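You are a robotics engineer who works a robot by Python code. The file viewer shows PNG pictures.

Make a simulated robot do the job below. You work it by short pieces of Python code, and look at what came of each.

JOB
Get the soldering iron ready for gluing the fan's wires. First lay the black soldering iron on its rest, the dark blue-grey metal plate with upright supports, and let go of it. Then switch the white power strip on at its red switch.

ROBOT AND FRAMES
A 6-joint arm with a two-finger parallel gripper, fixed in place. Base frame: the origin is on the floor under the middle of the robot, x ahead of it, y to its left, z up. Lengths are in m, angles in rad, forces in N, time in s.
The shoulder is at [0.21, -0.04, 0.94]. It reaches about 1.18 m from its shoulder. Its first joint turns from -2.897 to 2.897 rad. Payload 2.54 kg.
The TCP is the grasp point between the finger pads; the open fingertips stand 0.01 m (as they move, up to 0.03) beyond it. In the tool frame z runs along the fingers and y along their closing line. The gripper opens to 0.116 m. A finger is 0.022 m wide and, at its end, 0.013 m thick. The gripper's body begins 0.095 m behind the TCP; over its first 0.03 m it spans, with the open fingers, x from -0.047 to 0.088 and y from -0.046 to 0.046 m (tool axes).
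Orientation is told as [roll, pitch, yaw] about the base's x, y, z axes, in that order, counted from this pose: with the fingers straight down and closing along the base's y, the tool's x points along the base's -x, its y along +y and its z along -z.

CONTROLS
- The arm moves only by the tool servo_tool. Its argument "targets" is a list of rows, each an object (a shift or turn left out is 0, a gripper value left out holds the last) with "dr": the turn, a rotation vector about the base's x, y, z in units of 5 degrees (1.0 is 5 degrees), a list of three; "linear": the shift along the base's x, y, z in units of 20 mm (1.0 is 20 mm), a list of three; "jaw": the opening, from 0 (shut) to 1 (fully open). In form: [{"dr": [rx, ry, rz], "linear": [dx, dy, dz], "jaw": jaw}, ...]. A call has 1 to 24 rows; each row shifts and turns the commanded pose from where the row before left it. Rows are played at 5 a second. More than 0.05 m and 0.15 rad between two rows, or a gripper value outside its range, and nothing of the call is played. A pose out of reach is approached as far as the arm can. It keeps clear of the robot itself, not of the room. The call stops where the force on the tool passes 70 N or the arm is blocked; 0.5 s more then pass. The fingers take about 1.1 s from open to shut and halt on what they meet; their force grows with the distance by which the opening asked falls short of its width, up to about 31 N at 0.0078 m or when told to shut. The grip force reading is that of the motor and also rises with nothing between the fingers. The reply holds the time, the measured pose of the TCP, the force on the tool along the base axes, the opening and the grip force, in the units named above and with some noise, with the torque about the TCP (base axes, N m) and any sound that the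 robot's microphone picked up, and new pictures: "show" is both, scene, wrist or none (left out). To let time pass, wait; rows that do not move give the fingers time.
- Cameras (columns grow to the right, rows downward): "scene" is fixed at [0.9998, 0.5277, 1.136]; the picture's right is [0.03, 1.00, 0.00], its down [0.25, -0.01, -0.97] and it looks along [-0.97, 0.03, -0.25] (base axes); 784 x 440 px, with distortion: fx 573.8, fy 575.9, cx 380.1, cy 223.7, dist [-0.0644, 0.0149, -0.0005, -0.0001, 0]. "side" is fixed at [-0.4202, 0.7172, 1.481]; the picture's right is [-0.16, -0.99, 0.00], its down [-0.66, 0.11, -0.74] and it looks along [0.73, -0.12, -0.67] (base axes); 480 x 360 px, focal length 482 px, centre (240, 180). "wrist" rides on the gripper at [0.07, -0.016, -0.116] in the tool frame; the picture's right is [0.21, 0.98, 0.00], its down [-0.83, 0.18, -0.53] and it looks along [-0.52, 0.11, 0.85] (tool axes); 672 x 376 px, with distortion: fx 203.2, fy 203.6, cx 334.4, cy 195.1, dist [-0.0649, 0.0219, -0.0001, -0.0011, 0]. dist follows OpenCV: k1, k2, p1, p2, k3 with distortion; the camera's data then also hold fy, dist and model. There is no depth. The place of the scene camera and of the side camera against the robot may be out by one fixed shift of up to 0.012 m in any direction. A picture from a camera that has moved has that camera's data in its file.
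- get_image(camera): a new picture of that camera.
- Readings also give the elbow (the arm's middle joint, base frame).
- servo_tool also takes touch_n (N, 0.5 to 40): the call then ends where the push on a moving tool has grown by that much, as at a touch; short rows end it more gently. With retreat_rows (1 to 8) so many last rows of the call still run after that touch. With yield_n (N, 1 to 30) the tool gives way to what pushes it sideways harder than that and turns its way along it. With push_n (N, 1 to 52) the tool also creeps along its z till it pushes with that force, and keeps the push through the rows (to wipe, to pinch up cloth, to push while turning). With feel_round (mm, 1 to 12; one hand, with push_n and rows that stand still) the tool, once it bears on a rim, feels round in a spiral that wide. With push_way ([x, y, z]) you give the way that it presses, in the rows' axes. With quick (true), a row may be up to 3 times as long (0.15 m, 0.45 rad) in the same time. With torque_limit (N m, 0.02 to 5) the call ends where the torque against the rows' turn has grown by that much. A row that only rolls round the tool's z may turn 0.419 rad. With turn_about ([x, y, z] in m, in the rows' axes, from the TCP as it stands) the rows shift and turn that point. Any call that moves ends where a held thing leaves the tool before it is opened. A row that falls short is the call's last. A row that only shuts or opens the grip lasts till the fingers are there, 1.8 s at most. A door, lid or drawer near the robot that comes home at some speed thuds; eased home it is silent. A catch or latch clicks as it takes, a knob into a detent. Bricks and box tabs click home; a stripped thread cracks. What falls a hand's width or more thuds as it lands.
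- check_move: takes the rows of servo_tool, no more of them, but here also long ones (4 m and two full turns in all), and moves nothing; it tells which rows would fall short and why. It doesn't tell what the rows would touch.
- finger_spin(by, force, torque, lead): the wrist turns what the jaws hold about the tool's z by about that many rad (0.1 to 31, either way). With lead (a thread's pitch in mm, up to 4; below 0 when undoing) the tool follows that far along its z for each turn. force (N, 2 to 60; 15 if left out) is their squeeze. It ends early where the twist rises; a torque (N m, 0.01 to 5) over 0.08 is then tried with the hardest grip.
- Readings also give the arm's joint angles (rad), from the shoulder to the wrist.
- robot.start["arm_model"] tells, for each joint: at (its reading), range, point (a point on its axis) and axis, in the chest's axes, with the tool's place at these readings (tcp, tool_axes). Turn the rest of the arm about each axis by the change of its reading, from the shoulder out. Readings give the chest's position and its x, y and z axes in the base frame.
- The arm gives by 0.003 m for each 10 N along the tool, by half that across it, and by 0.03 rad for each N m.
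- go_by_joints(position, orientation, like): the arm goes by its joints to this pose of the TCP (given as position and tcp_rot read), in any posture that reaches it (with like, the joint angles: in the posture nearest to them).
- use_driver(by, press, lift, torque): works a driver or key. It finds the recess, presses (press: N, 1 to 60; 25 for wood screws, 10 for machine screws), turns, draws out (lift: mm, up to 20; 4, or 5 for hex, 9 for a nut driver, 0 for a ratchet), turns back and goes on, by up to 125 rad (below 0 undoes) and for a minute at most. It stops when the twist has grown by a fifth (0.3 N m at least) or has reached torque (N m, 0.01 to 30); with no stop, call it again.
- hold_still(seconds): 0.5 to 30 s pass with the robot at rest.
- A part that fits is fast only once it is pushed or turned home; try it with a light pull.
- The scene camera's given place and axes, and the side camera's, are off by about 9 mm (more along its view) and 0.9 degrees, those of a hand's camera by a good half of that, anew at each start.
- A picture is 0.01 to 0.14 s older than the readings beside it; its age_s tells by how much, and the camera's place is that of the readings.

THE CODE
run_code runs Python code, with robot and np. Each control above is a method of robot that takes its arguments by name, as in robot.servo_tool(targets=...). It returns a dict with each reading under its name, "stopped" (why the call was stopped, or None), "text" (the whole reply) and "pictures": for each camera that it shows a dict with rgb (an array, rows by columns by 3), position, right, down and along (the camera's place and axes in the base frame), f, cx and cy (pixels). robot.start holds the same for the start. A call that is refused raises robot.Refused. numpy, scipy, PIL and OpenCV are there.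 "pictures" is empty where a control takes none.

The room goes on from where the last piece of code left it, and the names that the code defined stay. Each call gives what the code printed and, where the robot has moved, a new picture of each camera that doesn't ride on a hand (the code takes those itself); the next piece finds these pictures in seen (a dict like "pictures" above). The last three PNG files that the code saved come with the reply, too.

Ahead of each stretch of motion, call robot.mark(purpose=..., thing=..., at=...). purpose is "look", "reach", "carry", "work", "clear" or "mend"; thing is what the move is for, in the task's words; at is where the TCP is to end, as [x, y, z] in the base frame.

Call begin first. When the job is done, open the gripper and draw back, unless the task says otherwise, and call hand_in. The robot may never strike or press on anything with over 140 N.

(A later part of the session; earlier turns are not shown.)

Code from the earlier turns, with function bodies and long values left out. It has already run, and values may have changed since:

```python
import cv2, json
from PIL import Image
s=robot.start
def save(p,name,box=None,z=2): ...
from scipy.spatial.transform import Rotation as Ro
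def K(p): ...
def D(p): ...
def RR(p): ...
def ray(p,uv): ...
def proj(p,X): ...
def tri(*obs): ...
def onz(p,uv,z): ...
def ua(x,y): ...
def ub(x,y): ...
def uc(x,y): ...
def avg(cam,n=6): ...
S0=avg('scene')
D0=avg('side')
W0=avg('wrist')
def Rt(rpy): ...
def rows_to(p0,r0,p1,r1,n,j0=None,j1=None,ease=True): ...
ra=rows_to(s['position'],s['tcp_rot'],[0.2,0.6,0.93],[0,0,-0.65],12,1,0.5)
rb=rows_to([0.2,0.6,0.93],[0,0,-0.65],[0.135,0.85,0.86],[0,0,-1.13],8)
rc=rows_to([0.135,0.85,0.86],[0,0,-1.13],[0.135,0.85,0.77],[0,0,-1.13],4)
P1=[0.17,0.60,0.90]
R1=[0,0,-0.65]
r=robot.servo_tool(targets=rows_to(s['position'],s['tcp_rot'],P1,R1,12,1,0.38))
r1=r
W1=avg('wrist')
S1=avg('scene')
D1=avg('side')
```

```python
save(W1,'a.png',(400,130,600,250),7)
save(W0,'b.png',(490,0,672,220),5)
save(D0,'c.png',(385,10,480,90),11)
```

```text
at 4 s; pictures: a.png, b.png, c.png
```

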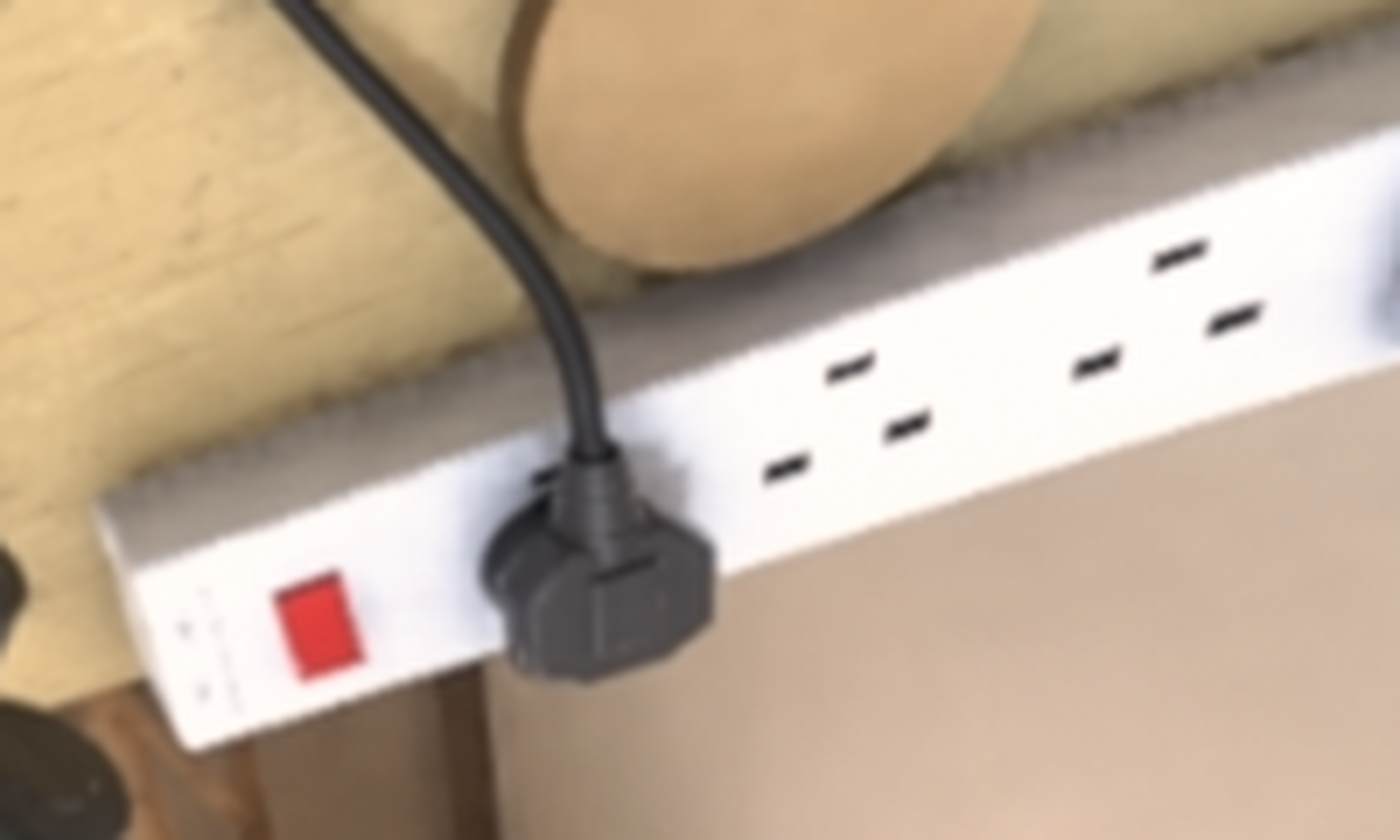

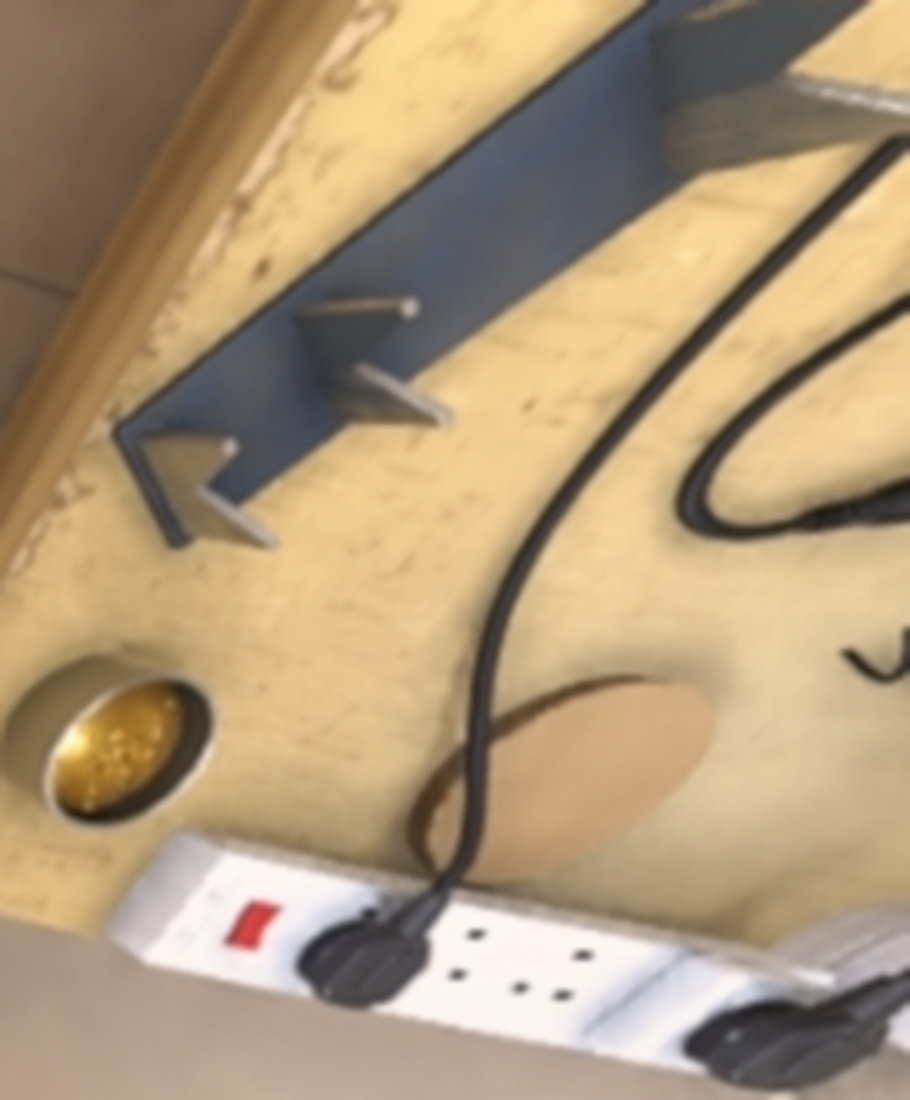

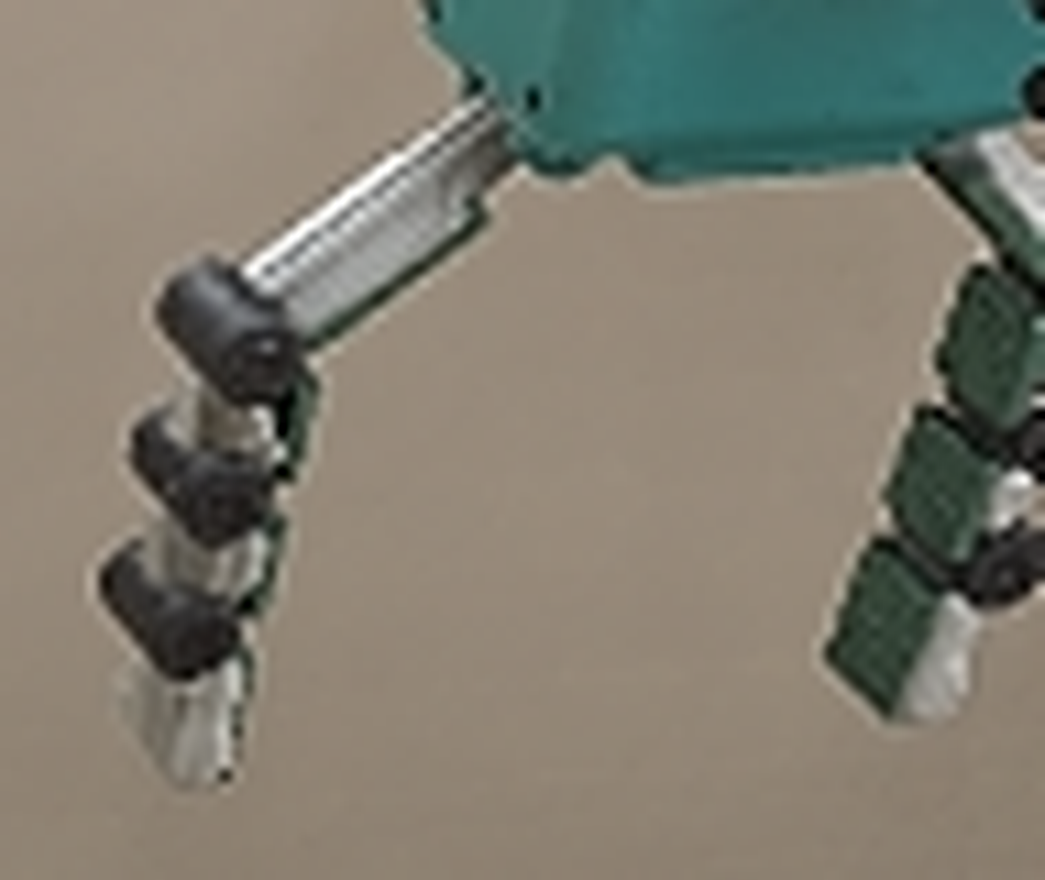

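```python
from scipy.optimize import least_squares
R0=np.diag([-1.,1,-1])
def cr(x0,y0,z): return lambda x,y:(x0+(x+.5)/z-.5,y0+(y+.5)/z-.5)
# nominal wrist mount in tool frame
Rtool=Rt(r1['tcp_rot']).as_matrix()@R0
Rtool0=Rt(s['tcp_rot']).as_matrix()@R0
Mp=(Rtool.T@(W1['position']-r1['position'])+Rtool0.T@(W0['position']-s['position']))/2
MR=Ro.from_matrix((RR(W1)@Rtool+RR(W0)@Rtool0)/2).as_matrix()
print(Mp,MR)
def toolpose(W):
    R=Ro.from_matrix(RR(W).T@MR).as_matrix(); return W['position']-R@Mp,R
def corr(p,kind,x):
    q=dict(p);i={'S':0,'D':6,'W':12}[kind];e=x[i:i+6]
    R=RR(p);q['position']=p['position']+R.T@e[:3]
    R=Ro.from_rotvec(e[3:]).as_matrix()@R
    q['right'],q['down'],q['along']=R;return q
IM={'S0':S0,'D0':D0,'W0':W0,'S1':S1,'D1':D1,'W1':W1}
GAP={0:0.1157,1:0.0437}
G=[] # image, kind(0..2 knuckle,3 pad), sx, sy, uv
def addg(im,f,L):
    for k,sx,sy,x,y in L: G.append((im,k,sx,sy,f(x,y)))
addg('S0',cr(0,0,5),[(0,-1,-1,190,514),(1,-1,-1,204,619),(2,-1,-1,219,722),(0,-1,1,812,511),(1,-1,1,817,616),(2,-1,1,821,721),(3,-1,-1,281,838),(3,1,-1,327,829)])
addg('D0',cr(385,10,11),[(0,1,1,262,357),(1,1,1,226,503),(2,1,1,195,640),(3,-1,-1,823,657),(3,1,-1,887,723),(2,1,-1,1003,570)])
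addg('S1',cr(365,180,10),[(0,-1,-1,192,331),(1,-1,-1,194,490),(2,-1,-1,197,645),(0,-1,1,602,402),(1,-1,1,597,563),(2,-1,1,590,722),(3,-1,-1,259,829),(3,1,-1,333,790)])
addg('D1',cr(210,165,12),[(1,1,1,203,315),(2,1,1,210,435),(0,1,-1,660,352),(1,1,-1,650,472),(2,1,-1,643,595),(3,1,1,283,592)])
addg('W0',cr(0,0,2),[(0,1,-1,268,453),(1,1,-1,357,383),(2,1,-1,414,339),(0,1,1,984,567),(1,1,1,926,489),(2,1,1,886,432),(3,1,-1,496,313),(3,-1,-1,497,368),(3,1,1,826,381),(3,-1,1,802,428)])
addg('W1',cr(0,0,2.3),[(0,1,-1,584,489),(1,1,-1,620,429),(2,1,-1,646,386),(0,1,1,930,550),(1,1,1,901,483),(2,1,1,880,434)])
addg('W1',cr(250,15,6),[(3,1,-1,333,850),(3,1,1,675,926)])
O={}
def addo(im,f,d):
    for k,v in d.items(): O.setdefault(k,{})[im]=f(*v)
addo('S0',cr(350,265,10),{'V1a':(190,463),'V1b':(445,514),'V2a':(342,367),'V2b':(586,407),'V3a':(563,172),'V3b':(793,210),'V1n':(313,615),'V3n':(675,312)})
addo('D0',cr(205,210,9),{'V1a':(629,187),'V1b':(442,135),'V2a':(560,361),'V2b':(363,307),'V3a':(426,656),'V3b':(219,594),'V1n':(532,232),'V2n':(458,403),'V3n':(324,695),'knot':(634,517)})
addo('W1',cr(250,15,6),{'V1b':(478,988),'V2a':(264,716),'V2b':(500,739),'V3a':(252,157),'V3b':(553,190),'V1n':(383,930),'V2n':(390,694),'V3n':(414,187),'knot':(209,645)})
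addo('W0',cr(490,0,5),{'V1a':(230,446),'V1b':(271,541),'V2a':(410,307),'V2b':(445,416),'knot':(262,267),'e1':(476,934),'l1':(458,974),'r1':(520,987),'e2':(583,955),'l2':(563,995)})
del O['e1']['W0'],O['l1']['W0'],O['r1']['W0'],O['e2']['W0'],O['l2']['W0']
addo('W1',cr(400,130,7),{'e1':(850,367),'l1':(787,468),'r1':(907,426),'e2':(1180,256),'l2':(1097,363),'r2':(1235,318)})
addo('S0',ua,{'e1':(813,487),'l1':(804,513),'r1':(862,511),'e2':(952,483),'l2':(947,508),'r2':(1004,506),'corner':(75,647)})
addo('D0',ub,{'e1':(611,236),'l1':(634,204),'r1':(586,210),'e2':(490,251),'l2':(513,219),'r2':(465,225),'corner':(1181,146)})
addo('W0',uc,{'corner':(912,347)})
addo('W1',cr(0,0,2.3),{'corner':(790,576)})
def gpt(g,zt,k,sx,sy,gap):
    if k==3: return np.array([sx*g[0],sy*gap/2,zt])
    return np.array([sx*g[1+k],sy*(gap/2+g[4+k]),zt-g[7+k]])
def bundle(verbose=True):
    names=[k for k in O if len(O[k])>1]; ids=sorted(GAP)
    X0=[tri(*[(IM[i],uv) for i,uv in O[k].items()])[0] for k in names]
    g0=np.array([.011,.014,.014,.014,.016,.014,.012,.07,.048,.024])
    x0=np.r_[np.zeros(18),g0,[.02]*len(ids),np.ravel(X0)]
    TP={i:toolpose(IM['W%d'%i]) for i in ids}
    def res(x,lab=False):
        C={i:corr(p,i[0],x) for i,p in IM.items()};g=x[18:28];zt=dict(zip(ids,x[28:28+len(ids)]));X=x[28+len(ids):].reshape(-1,3)
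        out=[];L=[]
        for im,k,sx,sy,uv in G:
            i=int(im[1:]);p,R=TP[i]
            out.append((proj(C[im],p+R@gpt(g,zt[i],k,sx,sy,GAP[i]))[0]-uv)/(1.0 if im[0]=='W' else 0.6));L.append((im,k,sx,sy))
        for k,Xk in zip(names,X):
            for im,uv in O[k].items(): out.append((proj(C[im],Xk)[0]-uv)/0.4);L.append((im,k))
        if lab: return list(zip(L,out))
        pri=x[:18]/np.r_[[.01]*3,[.012]*3,[.01]*3,[.012]*3,[.004]*3,[.007]*3]
        return np.r_[np.ravel(out),pri,(g-g0)/np.r_[.001,[.01]*9]]
    f=least_squares(res,x0,loss='soft_l1',x_scale=0.01);x=f.x
    PT=dict(zip(names,x[28+len(ids):].reshape(-1,3)))
    if verbose:
        print('cams',x[:18].reshape(3,6));print('g',x[18:28],'zt',x[28:28+len(ids)])
        for k,v in PT.items():print(k,v)
        print('rms',np.sqrt(np.mean(f.fun**2)),[(l,np.round(e,1)) for l,e in res(x,True) if np.abs(e).max()>2])
    return x,PT
XC,PT=bundle()
Sc,Dc,W1c=corr(S0,'S',XC),corr(D0,'D',XC),corr(W1,'W',XC)
print('handle back',tri((Sc,cr(430,250,6)(615,433)),(Dc,cr(0,250,9)(1255,208)),(W1c,cr(0,0,2.3)(1172,96))))
print('collar',tri((Sc,cr(430,250,6)(865,355)),(Dc,cr(0,250,9)(828,413))))
```

```text
[ 0.0687 -0.015  -0.1162] [[ 0.2135  0.9769  0.0003]
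 [-0.8267  0.1809 -0.5327]
 [-0.5205  0.1135  0.8463]]
cams [[-0.0099 -0.0054  0.0056 -0.0083 -0.0173  0.0077]
 [ 0.0008 -0.0091 -0.0022  0.0007 -0.0042 -0.0039]
 [ 0.0038 -0.0028  0.0004  0.0026  0.0044  0.0032]]
g [0.0107 0.0105 0.0102 0.0104 0.0138 0.0134 0.0129 0.0743 0.0504 0.0265] zt [0.0115 0.0312]
V1a [0.1853 0.5446 0.8002]
V1b [0.2069 0.5811 0.8003]
V2a [0.142  0.5698 0.7993]
V2b [0.1635 0.6063 0.7994]
V3a [0.0712 0.6109 0.8048]
V3b [0.0927 0.6478 0.8052]
V1n [0.1954 0.5632 0.7794]
V3n [0.0818 0.6293 0.7829]
V2n [0.1523 0.5878 0.7778]
knot [0.1316 0.5541 0.757 ]
e1 [0.3232 0.8087 0.7868]
l1 [0.3431 0.7977 0.7869]
r1 [0.3427 0.8199 0.7869]
e2 [0.3227 0.8636 0.787 ]
l2 [0.3422 0.853  0.787 ]
r2 [0.3419 0.8751 0.787 ]
corner [0.3715 0.5294 0.7555]
rms 0.5760090954383532 [(('S0', 3, 1, -1), array([ 0.6, -2.1])), (('W0', 0, 1, -1), array([-0.3,  2.1])), (('W0', 1, 1, -1), array([-0.1,  2.3])), (('S0', 'V2a'), array([ 0.2, -2.1])), (('W0', 'corner'), array([1.2, 2.1]))]
handle back (array([0.1563, 0.8074, 0.7659]), [np.float64(0.0007180575197088104), np.float64(0.0007905337496491599), np.float64(0.00011222095806344664)])
collar (array([0.117 , 0.8905, 0.7705]), [np.float64(0.0012689116993636093), np.float64(0.001268911699363839)])
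at 4 s; pictures: none, as the robot has not moved
```

```python
robot.mark(purpose='reach',thing='black soldering iron',at=[0.137,0.848,0.79])
P2=[0.137,0.848,0.86];R2=[0,0,np.radians(115.3-180)]
r=robot.servo_tool(targets=rows_to(r['position'],r['tcp_rot'],P2,R2,8,0.38,0.32))
print(r['text'])
r2=r
W2=avg('wrist');S2=avg('scene');D2=avg('side')
save(W2,'a.png',None,2.3)
```

```text
clock: 5.7
position: [0.1384, 0.8451, 0.8591]
tcp_rot: [-0.005, -0.004, -1.127]
ft_force: [-0.3, -0.2, -0.5]
wrist_torque: [-0.03, -0.03, 0.02]
finger_gap: 0.0365
finger_force: 0.0
joint angles: [-1.651, 1.091, 0.0, 1.667, 0.002, 1.573, 2.779]
elbow: [0.1764, 0.3558, 1.145]
joints allow a turn about the tool's z of: [0.175, -5.76]
chest position: [0.2099, 0.0017, 0.9396]
chest axes: [[1.0, 0.0, -0.0004], [0.0, 1.0, -0.0024], [0.0004, 0.0024, 1.0]]
at 6 s; pictures: scene, side, a.png
```

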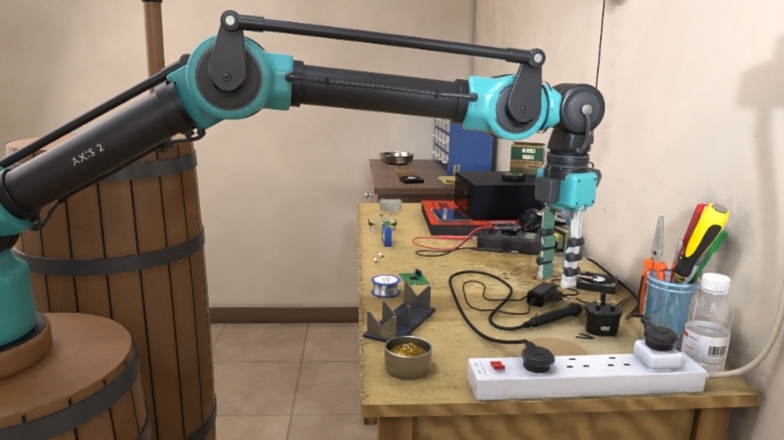

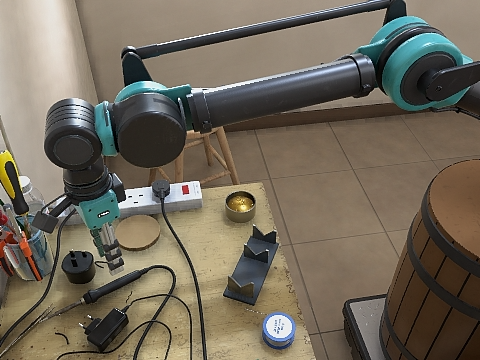

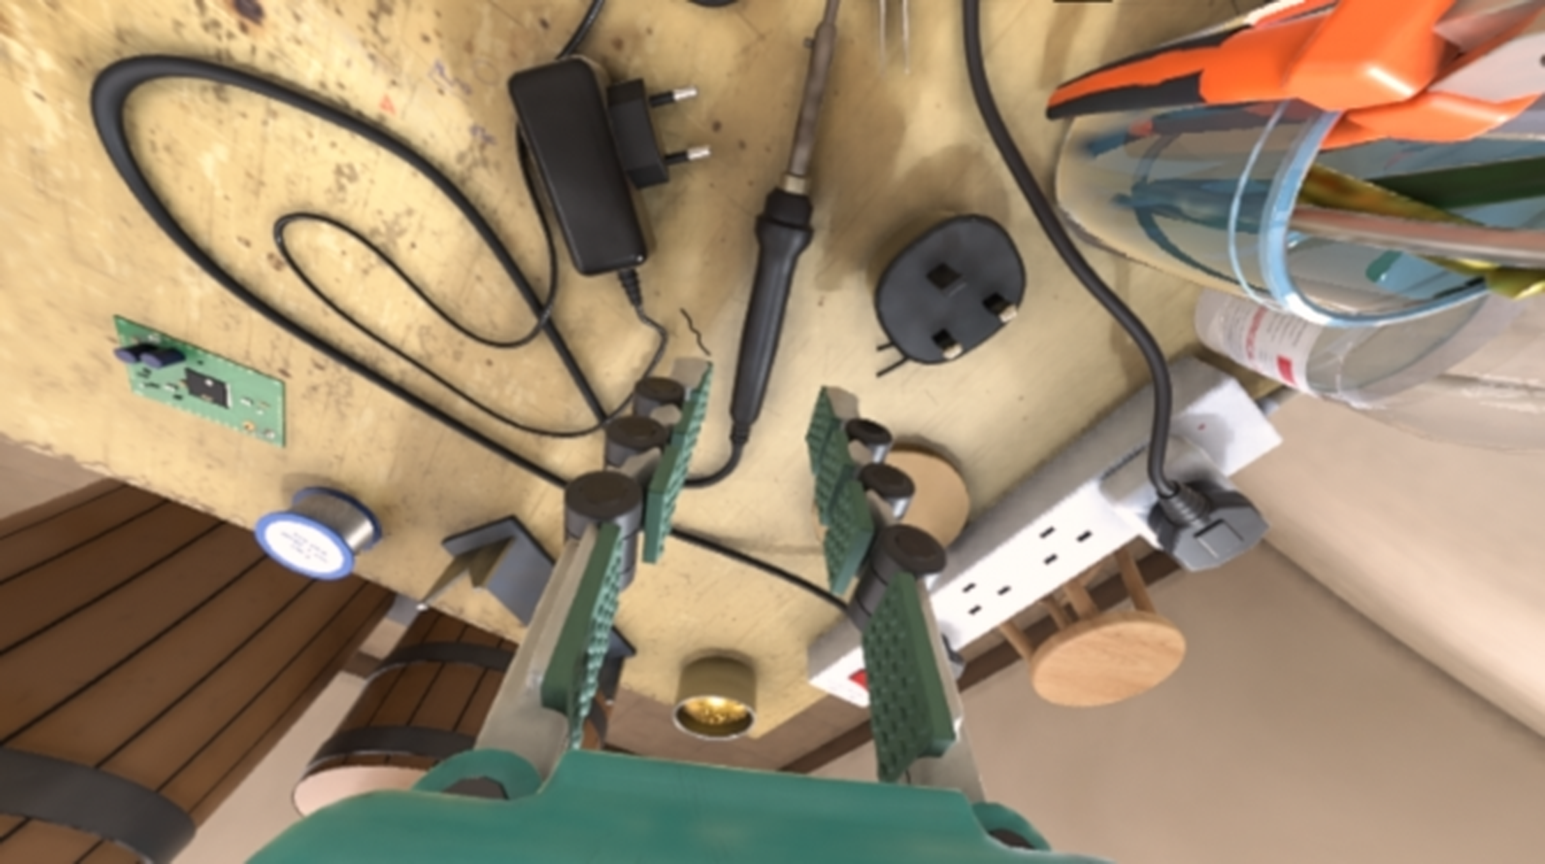

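```python
print(toolpose(W1)[0],toolpose(W2)[0], Ro.from_matrix(toolpose(W2)[1]@R0).as_euler('xyz'))
save(W2,'a.png',(270,0,410,220),5)
save(S2,'b.png',(515,225,615,335),9)
save(W2,'c.png',(340,200,500,330),7)
```

```text
[0.1701 0.6019 0.9018] [0.1379 0.8481 0.8601] [-0.0028 -0.0031 -1.1241]
at 6 s; pictures: a.png, b.png, c.png
```

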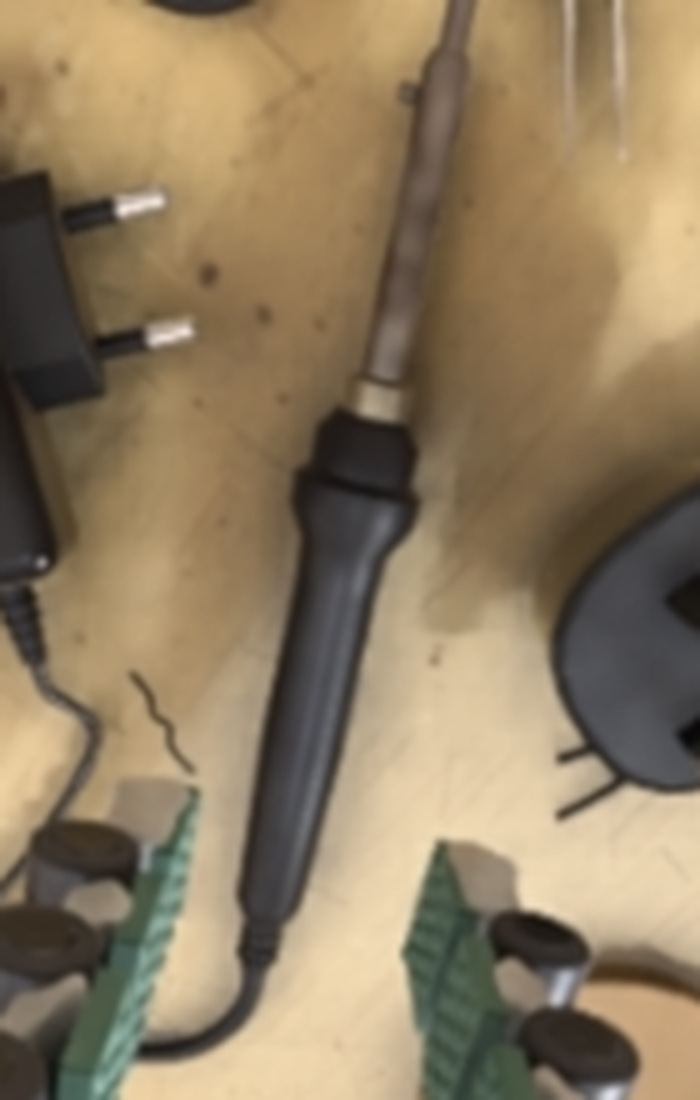

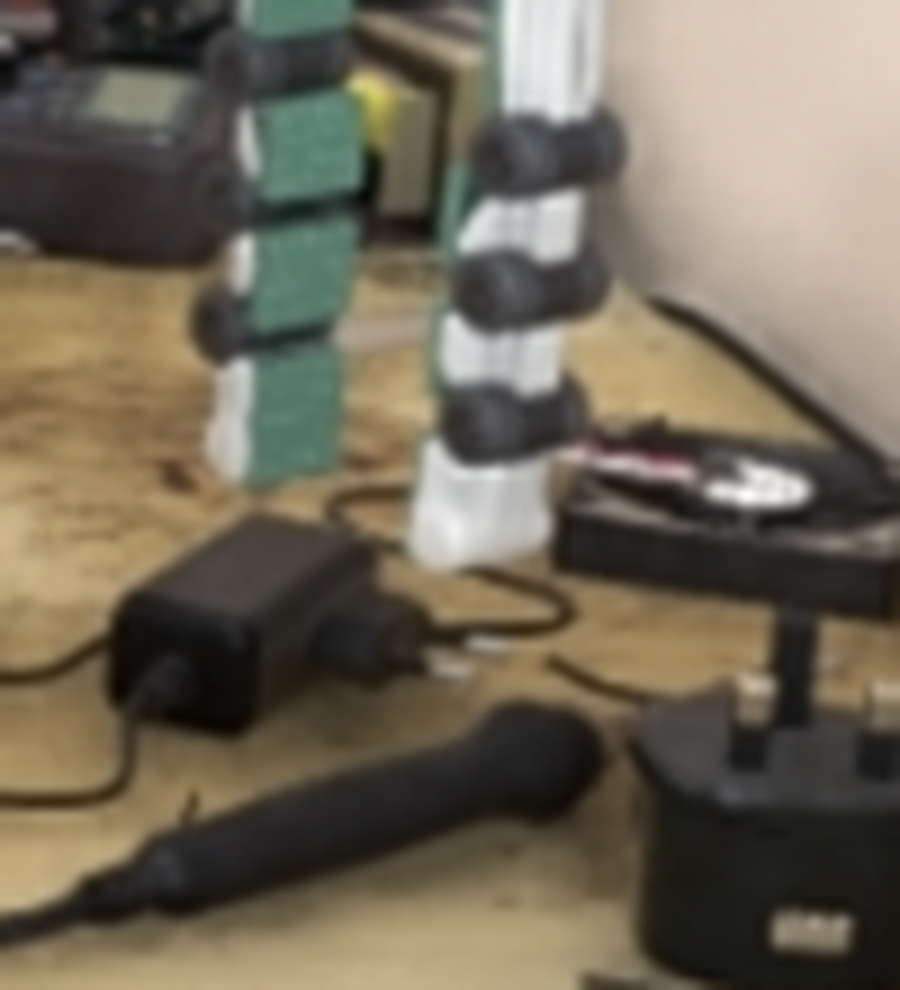

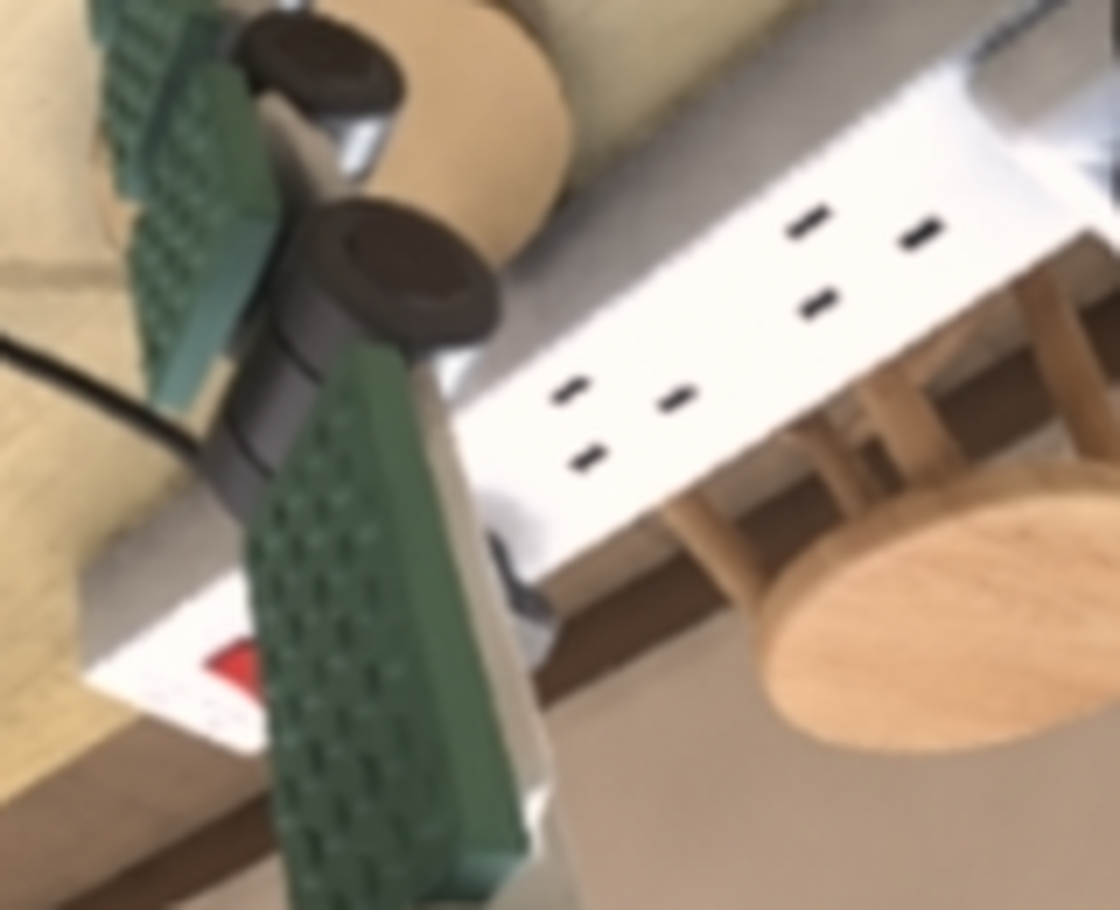

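```python
IM.update(W2=W2,S2=S2,D2=D2);GAP[2]=0.0367
fa=cr(270,0,5)
addg('W2',fa,[(3,1,-1,200,790),(3,1,1,438,840),(3,-1,1,402,955),(2,1,-1,84,843),(1,1,-1,35,930),(2,1,1,543,937),(1,1,1,582,1040)])
addg('W2',cr(0,0,2.3),[(0,1,-1,603,491),(0,1,1,913,548)])
addg('S2',cr(515,225,9),[(3,-1,-1,252,489),(3,1,-1,338,470),(0,-1,1,497,158),(1,-1,1,480,292),(2,-1,1,466,427),(2,-1,-1,216,322)])
addo('W2',cr(340,200,7),{'e1':(571,391),'l1':(589,458),'r1':(677,399),'e2':(809,221),'l2':(818,303),'r2':(921,234)})
addo('W2',cr(0,0,2.3),{'V3a':(421,606),'corner':(756,739)})
addo('W2',fa,{'pin1':(141,204),'pin2':(170,332),'screw':(407,93),'spot':(208,274)})
addo('D0',cr(0,250,9),{'pin1':(729,672),'pin2':(806,598),'screw':(536,581),'spot':(765,657)})
addo('S2',cr(515,225,9),{'pin1':(488,643),'pin2':(450,668)})
XC,PT=bundle()
Sc,Dc,W1c,W2c=corr(S0,'S',XC),corr(D0,'D',XC),corr(W1,'W',XC),corr(W2,'W',XC)
B,e=tri((Sc,cr(430,250,6)(615,433)),(Dc,cr(0,250,9)(1255,208)),(W1c,cr(0,0,2.3)(1172,96)),(W2c,fa(268,908)));print(B,e)
Cc,e=tri((Sc,cr(430,250,6)(865,355)),(Dc,cr(0,250,9)(828,413)),(W2c,fa(356,498)));print(Cc,e)
E,e=tri((Dc,cr(0,250,9)(500,577)),(W2c,fa(450,52)));print(E,e)
ax=(E-B)/np.linalg.norm(E-B);print(ax,np.degrees(np.arctan2(ax[1],ax[0])),np.degrees(np.arcsin(ax[2])))
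nn=np.cross(ax,[0,0,1]);nn/=np.linalg.norm(nn)
# rectified view in the plane of the iron's axis
def rect(p,o,u,v,ur,vr,res=0.0002):
    a=np.arange(*ur,res);b=np.arange(*vr,res);A,Bb=np.meshgrid(a,b)
    X=o+A[...,None]*u+Bb[...,None]*v
    uv=proj(p,X.reshape(-1,3)).reshape(A.shape+(2,)).astype('float32')
    im=cv2.remap(p['rgb'],uv[...,0],uv[...,1],cv2.INTER_CUBIC)
    for t in np.arange(np.ceil(ur[0]*100)/100,ur[1],0.01):
        i=int(round((t-ur[0])/res));cv2.line(im,(i,0),(i,14),(255,0,0),1);cv2.putText(im,'%d'%round(t*1000),(i-10,28),0,0.4,(255,0,0),1)
        for w_ in np.arange(np.ceil(vr[0]*100)/100,vr[1],0.01): cv2.circle(im,(i,int(round((w_-vr[0])/res))),1,(0,255,255),-1)
    return im
ims=[rect(p,B,ax,nn,(-0.04,0.22),(-0.06,0.06)) for p in(W2c,Dc)]
Image.fromarray(np.vstack(ims)).save('a.png')
```

```text
cams [[-0.0089 -0.0054  0.0044 -0.0078 -0.0163  0.0081]
 [ 0.0022 -0.0086 -0.0044  0.0008 -0.0023 -0.0035]
 [ 0.0038 -0.0039  0.0001  0.006   0.004   0.0049]]
g [0.0108 0.0112 0.0111 0.011  0.0139 0.0134 0.0129 0.0746 0.0508 0.0268] zt [0.0119 0.0318 0.0323]
V1a [0.1849 0.5447 0.7994]
V1b [0.2067 0.5812 0.7997]
V2a [0.1417 0.5698 0.7986]
V2b [0.1632 0.6064 0.7987]
V3a [0.0706 0.6109 0.8038]
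V3b [0.0923 0.6479 0.8043]
V1n [0.1955 0.5632 0.7787]
V3n [0.0815 0.6293 0.7821]
V2n [0.1524 0.5877 0.7763]
knot [0.1315 0.5539 0.7562]
e1 [0.323  0.8096 0.7862]
l1 [0.3429 0.7987 0.7861]
r1 [0.3425 0.8209 0.7861]
e2 [0.3224 0.8647 0.7861]
l2 [0.3418 0.854  0.7862]
r2 [0.3415 0.8762 0.7862]
corner [0.3723 0.5298 0.7552]
pin1 [0.059  0.9048 0.7709]
pin2 [0.0729 0.8923 0.7708]
screw [0.084 0.942 0.773]
spot [0.0715 0.9028 0.7558]
rms 0.6263688859099034 [(('S0', 3, -1, -1), array([ 2.4, -0.5])), (('W0', 0, 1, -1), array([-0.4,  2.3])), (('W0', 1, 1, -1), array([-0.,  2.])), (('S0', 'V2a'), array([ 0. , -2.1])), (('W0', 'corner'), array([0.6, 2.8]))]
[0.1555 0.8083 0.7647] [np.float64(0.000715168713774549), np.float64(0.0007690391952205689), np.float64(0.0005955511728269142), np.float64(0.0008301455256278697)]
[0.1155 0.8914 0.7697] [np.float64(0.001376902634401167), np.float64(0.0011246139693477115), np.float64(0.0006446913956674817)]
[0.0861 0.9492 0.7729] [np.float64(0.000639433500183128), np.float64(0.0006394335001835467)]
[-0.4413  0.8958  0.0525] 116.22486191546996 3.0083223616903916
at 6 s; pictures: a.png
```

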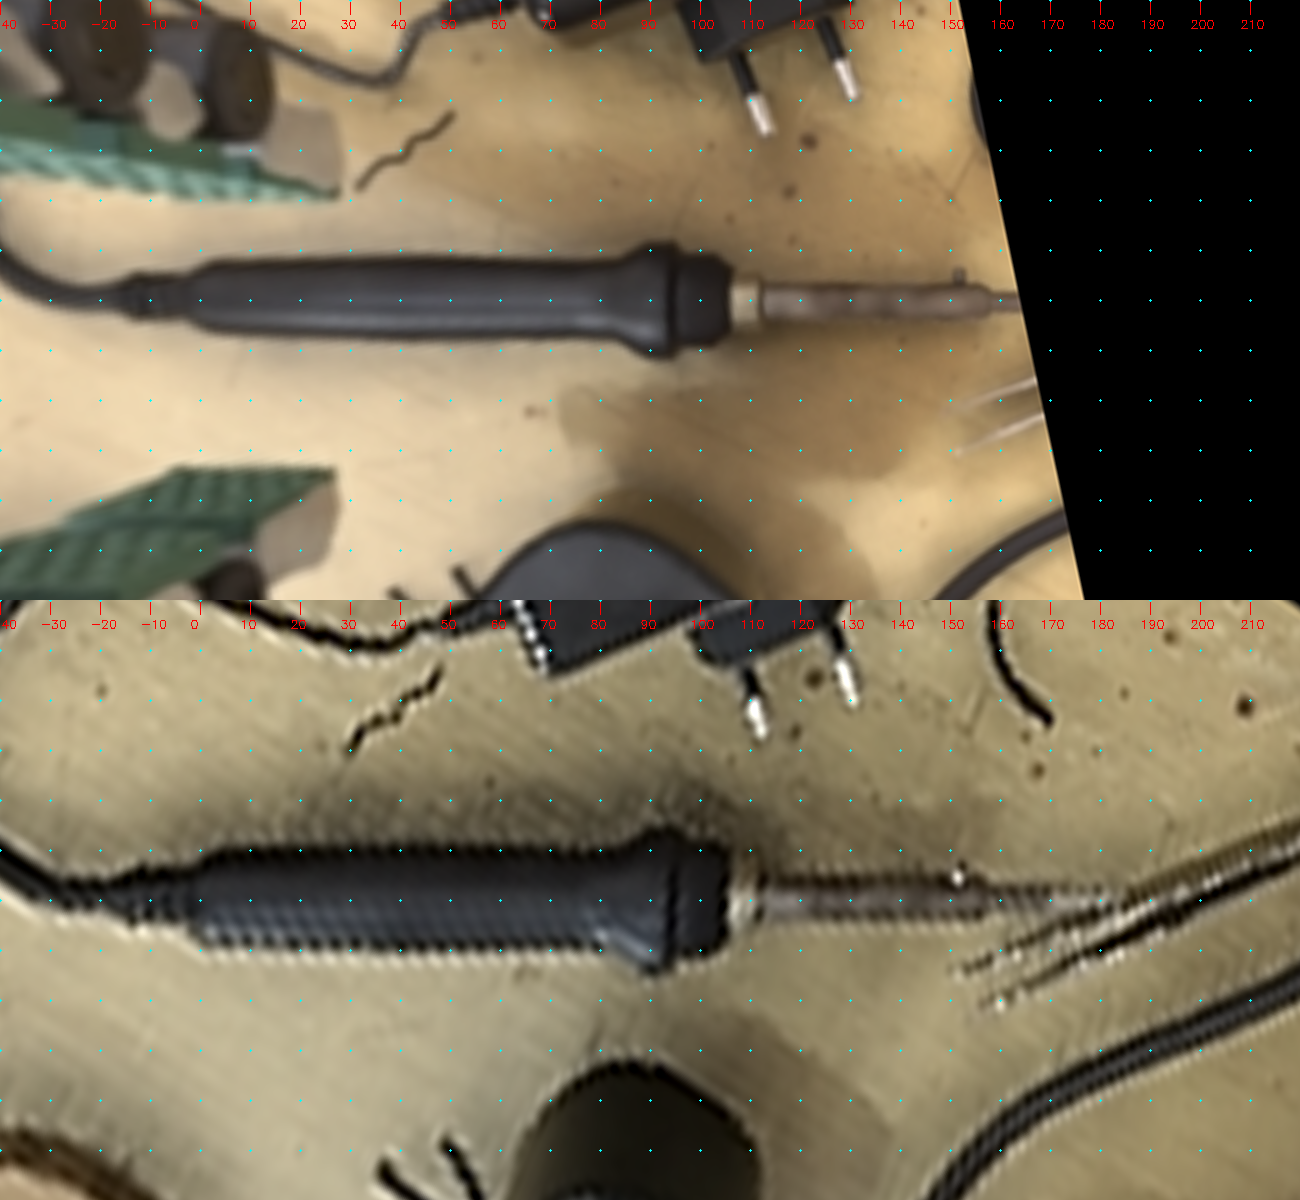

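```python
def now(n=5):
    W=avg('wrist',n);p,R=toolpose(W);return p,Ro.from_matrix(R@R0).as_euler('xyz'),W
p,e,_=now()
Gp=B+0.037*ax; P3=np.array([Gp[0],Gp[1],0.7912]);R3=[0,0,np.arctan2(ax[1],ax[0])-np.pi]
robot.mark(purpose='reach',thing='black soldering iron',at=list(P3))
r=robot.servo_tool(targets=rows_to(p,e,P3,R3,7,0.27,0.27))
print(r['text'])
if r['stopped'] is None and np.linalg.norm(r['ft_force'])<3:
    r=robot.servo_tool(targets=[{'jaw':0.0}])
    print(r['text'])
p3,e3,W3=now();print(P3,p3,e3)
S3=avg('scene');D3=avg('side')
save(W3,'a.png',None,2.3)
save(S3,'b.png',(500,255,620,350),9)
```

```text
clock: 7.5
position: [0.1402, 0.8416, 0.792]
tcp_rot: [-0.003, 0.002, -1.119]
ft_force: [0.1, 0.1, -0.1]
wrist_torque: [-0.01, 0.0, -0.02]
finger_gap: 0.0317
finger_force: 0.2
joint angles: [-1.649, 1.114, 0.0, 1.82, 0.003, 1.567, 2.768]
elbow: [0.1822, 0.3568, 1.1374]
joints allow a turn about the tool's z of: [0.175, -5.76]
chest position: [0.2099, 0.0017, 0.9396]
chest axes: [[1.0, 0.0, -0.0004], [0.0, 1.0, -0.0025], [0.0004, 0.0025, 1.0]]
clock: 9.0
position: [0.1414, 0.8409, 0.792]
tcp_rot: [-0.003, 0.0, -1.119]
ft_force: [-0.5, 0.1, -0.5]
mean force: [-0.08, 0.3, 0.37]
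wrist_torque: [0.0, 0.0, -0.01]
finger_gap: 0.0163
finger_force: 31.2
joint angles: [-1.649, 1.114, 0.0, 1.82, 0.003, 1.569, 2.768]
elbow: [0.1781, 0.359, 1.1374]
joints allow a turn about the tool's z of: [0.175, -5.76]
chest position: [0.2099, 0.0017, 0.9396]
chest axes: [[1.0, 0.0, -0.0004], [0.0, 1.0, -0.0025], [0.0004, 0.0025, 1.0]]
[0.1392 0.8414 0.7912] [0.1401 0.8421 0.7903] [-0.0042 -0.0013 -1.1175]
at 9 s; pictures: scene, side, a.png, b.png
```

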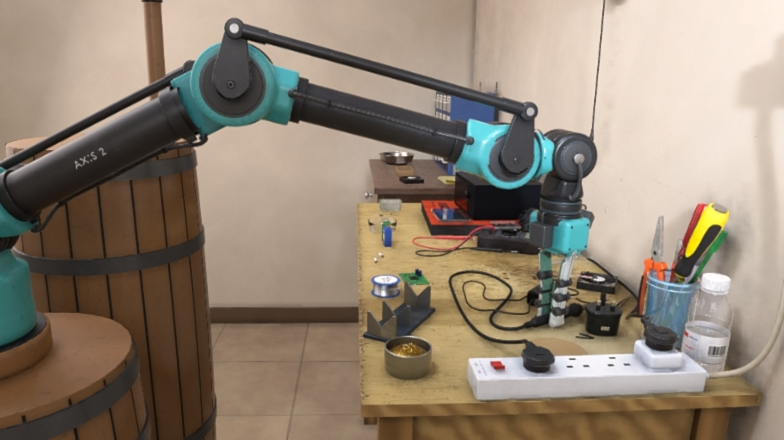

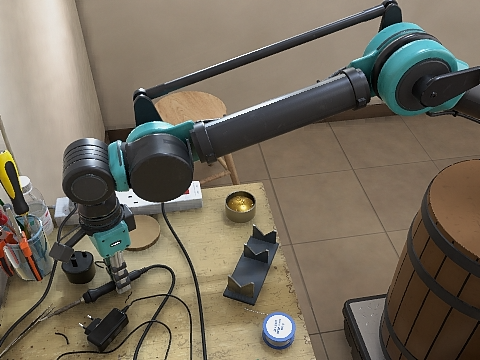

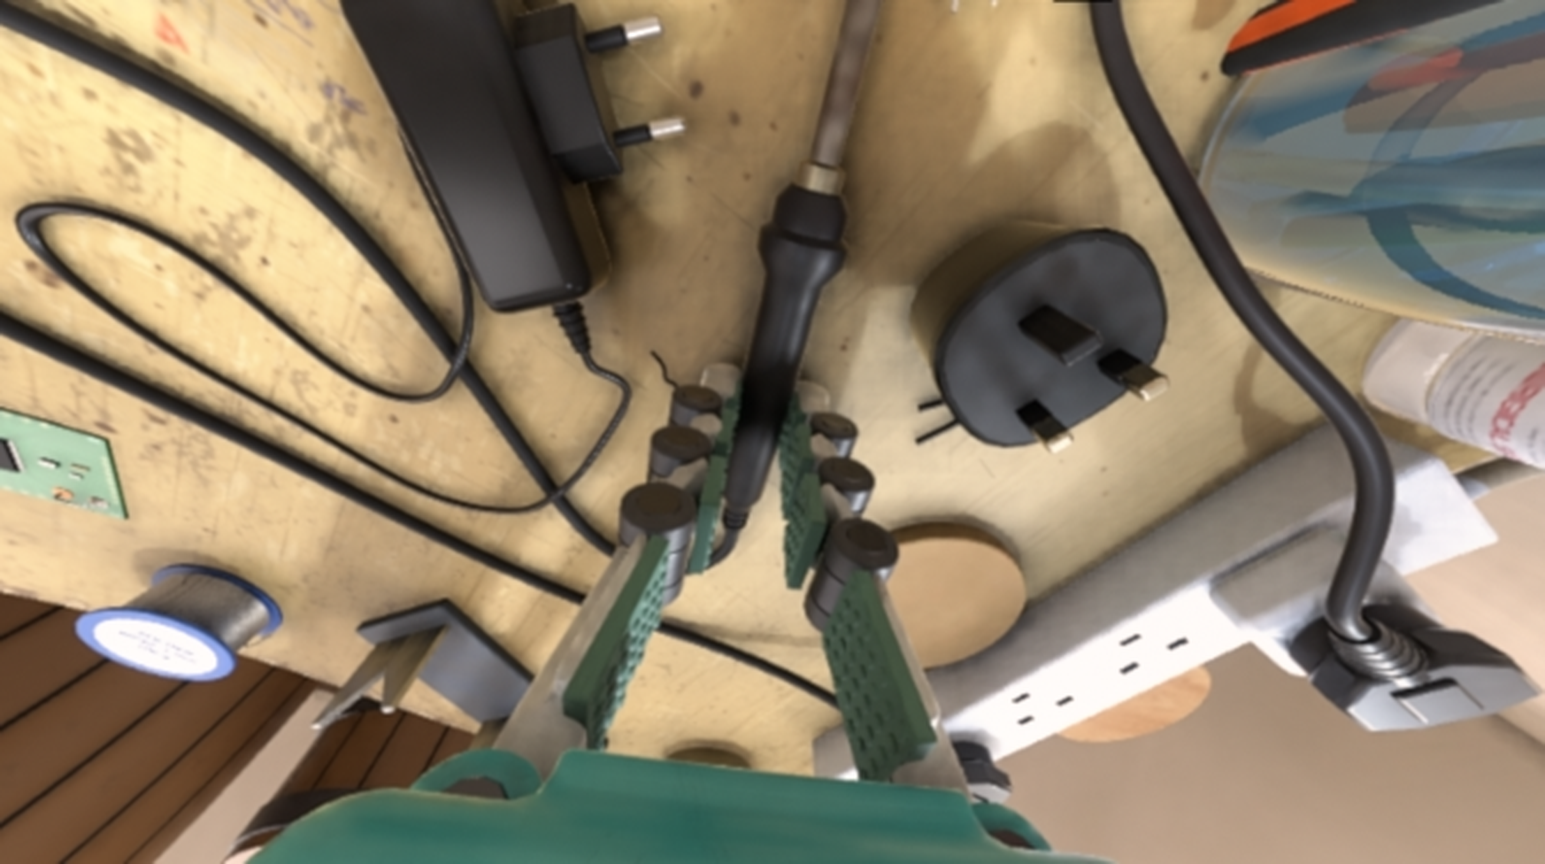

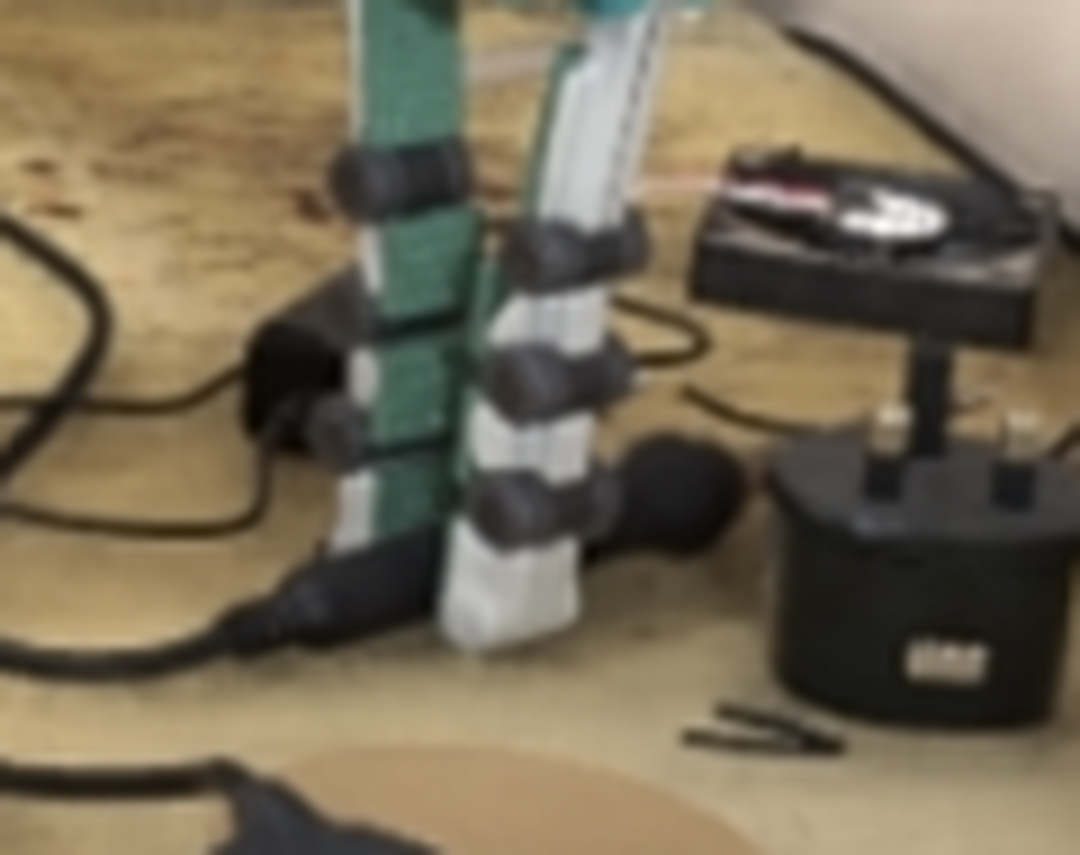

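```python
def bez(ctrl,r0,r1,n,jaws=None,rot=(0,1),ease=0.6):
    ctrl=np.array(ctrl,float);t=np.linspace(0,1,400);pts=[]
    for ti in t:
        c=ctrl.copy()
        while len(c)>1:c=c[:-1]*(1-ti)+c[1:]*ti
        pts.append(c[0])
    pts=np.array(pts);L=np.r_[0,np.cumsum(np.linalg.norm(np.diff(pts,axis=0),axis=1))];L/=L[-1]
    tt=np.linspace(0,1,n+1);u=ease*tt*tt*(3-2*tt)+(1-ease)*tt
    P=np.array([np.interp(u,L,pts[:,i]) for i in range(3)]).T
    w=np.clip((u-rot[0])/(rot[1]-rot[0]),0,1);rv=(Rt(r1)*Rt(r0).inv()).as_rotvec()
    rows=[]
    for i in range(n):
        row={'linear':list((P[i+1]-P[i])/0.02),'dr':list(rv*(w[i+1]-w[i])/np.radians(5))}
        if jaws is not None: row['jaw']=float(jaws[i])
        rows.append(row)
    return rows,P
V1=(PT['V1a']+PT['V1b'])/2;V2=(PT['V2a']+PT['V2b'])/2;V3=(PT['V3a']+PT['V3b'])/2
ra_=V3-V1;ra_[2]=0;ra_/=np.linalg.norm(ra_);yawR=np.arctan2(ra_[1],ra_[0])-np.pi
mid=(V1+V2)/2;print(mid,yawR)
robot.mark(purpose='carry',thing='black soldering iron',at=[float(mid[0]),float(mid[1]),0.815])
P4=np.array([0.151,0.757,0.857]);R4=[0,0,-0.95]
rows,P=bez([p3,p3+[0,0,0.055],p3+[0.002,-0.015,0.067],P4],e3,R4,8,rot=(0.3,1));print(P)
r=robot.servo_tool(targets=rows);print(r['text'])
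p4,e4,W4=now();S4=avg('scene');D4=avg('side')
save(W4,'a.png',None,2.3)
save(S4,'b.png',(350,230,650,400),5)
```

```text
[0.1741 0.5756 0.7991] -0.5259504334677336
[[0.1401 0.8421 0.7903]
 [0.1401 0.8419 0.8001]
 [0.1403 0.8405 0.8154]
 [0.141  0.8349 0.8335]
 [0.1429 0.8204 0.8479]
 [0.1454 0.8008 0.8543]
 [0.1478 0.782  0.8564]
 [0.1497 0.7668 0.857 ]
 [0.151  0.757  0.857 ]]
clock: 11.1
position: [0.1513, 0.7549, 0.8583]
tcp_rot: [0.001, 0.0, -0.951]
ft_force: [0.0, -0.1, -1.2]
wrist_torque: [-0.03, 0.0, -0.03]
finger_gap: 0.0163
finger_force: 30.6
joint angles: [-1.646, 0.819, 0.0, 1.93, -0.002, 1.567, 2.597]
elbow: [0.1865, 0.2815, 1.2437]
joints allow a turn about the tool's z of: [0.349, -5.585]
chest position: [0.2099, 0.0014, 0.9396]
chest axes: [[1.0, 0.0, -0.0004], [0.0, 1.0, -0.0021], [0.0004, 0.0021, 1.0]]
at 11 s; pictures: scene, side, a.png, b.png
```

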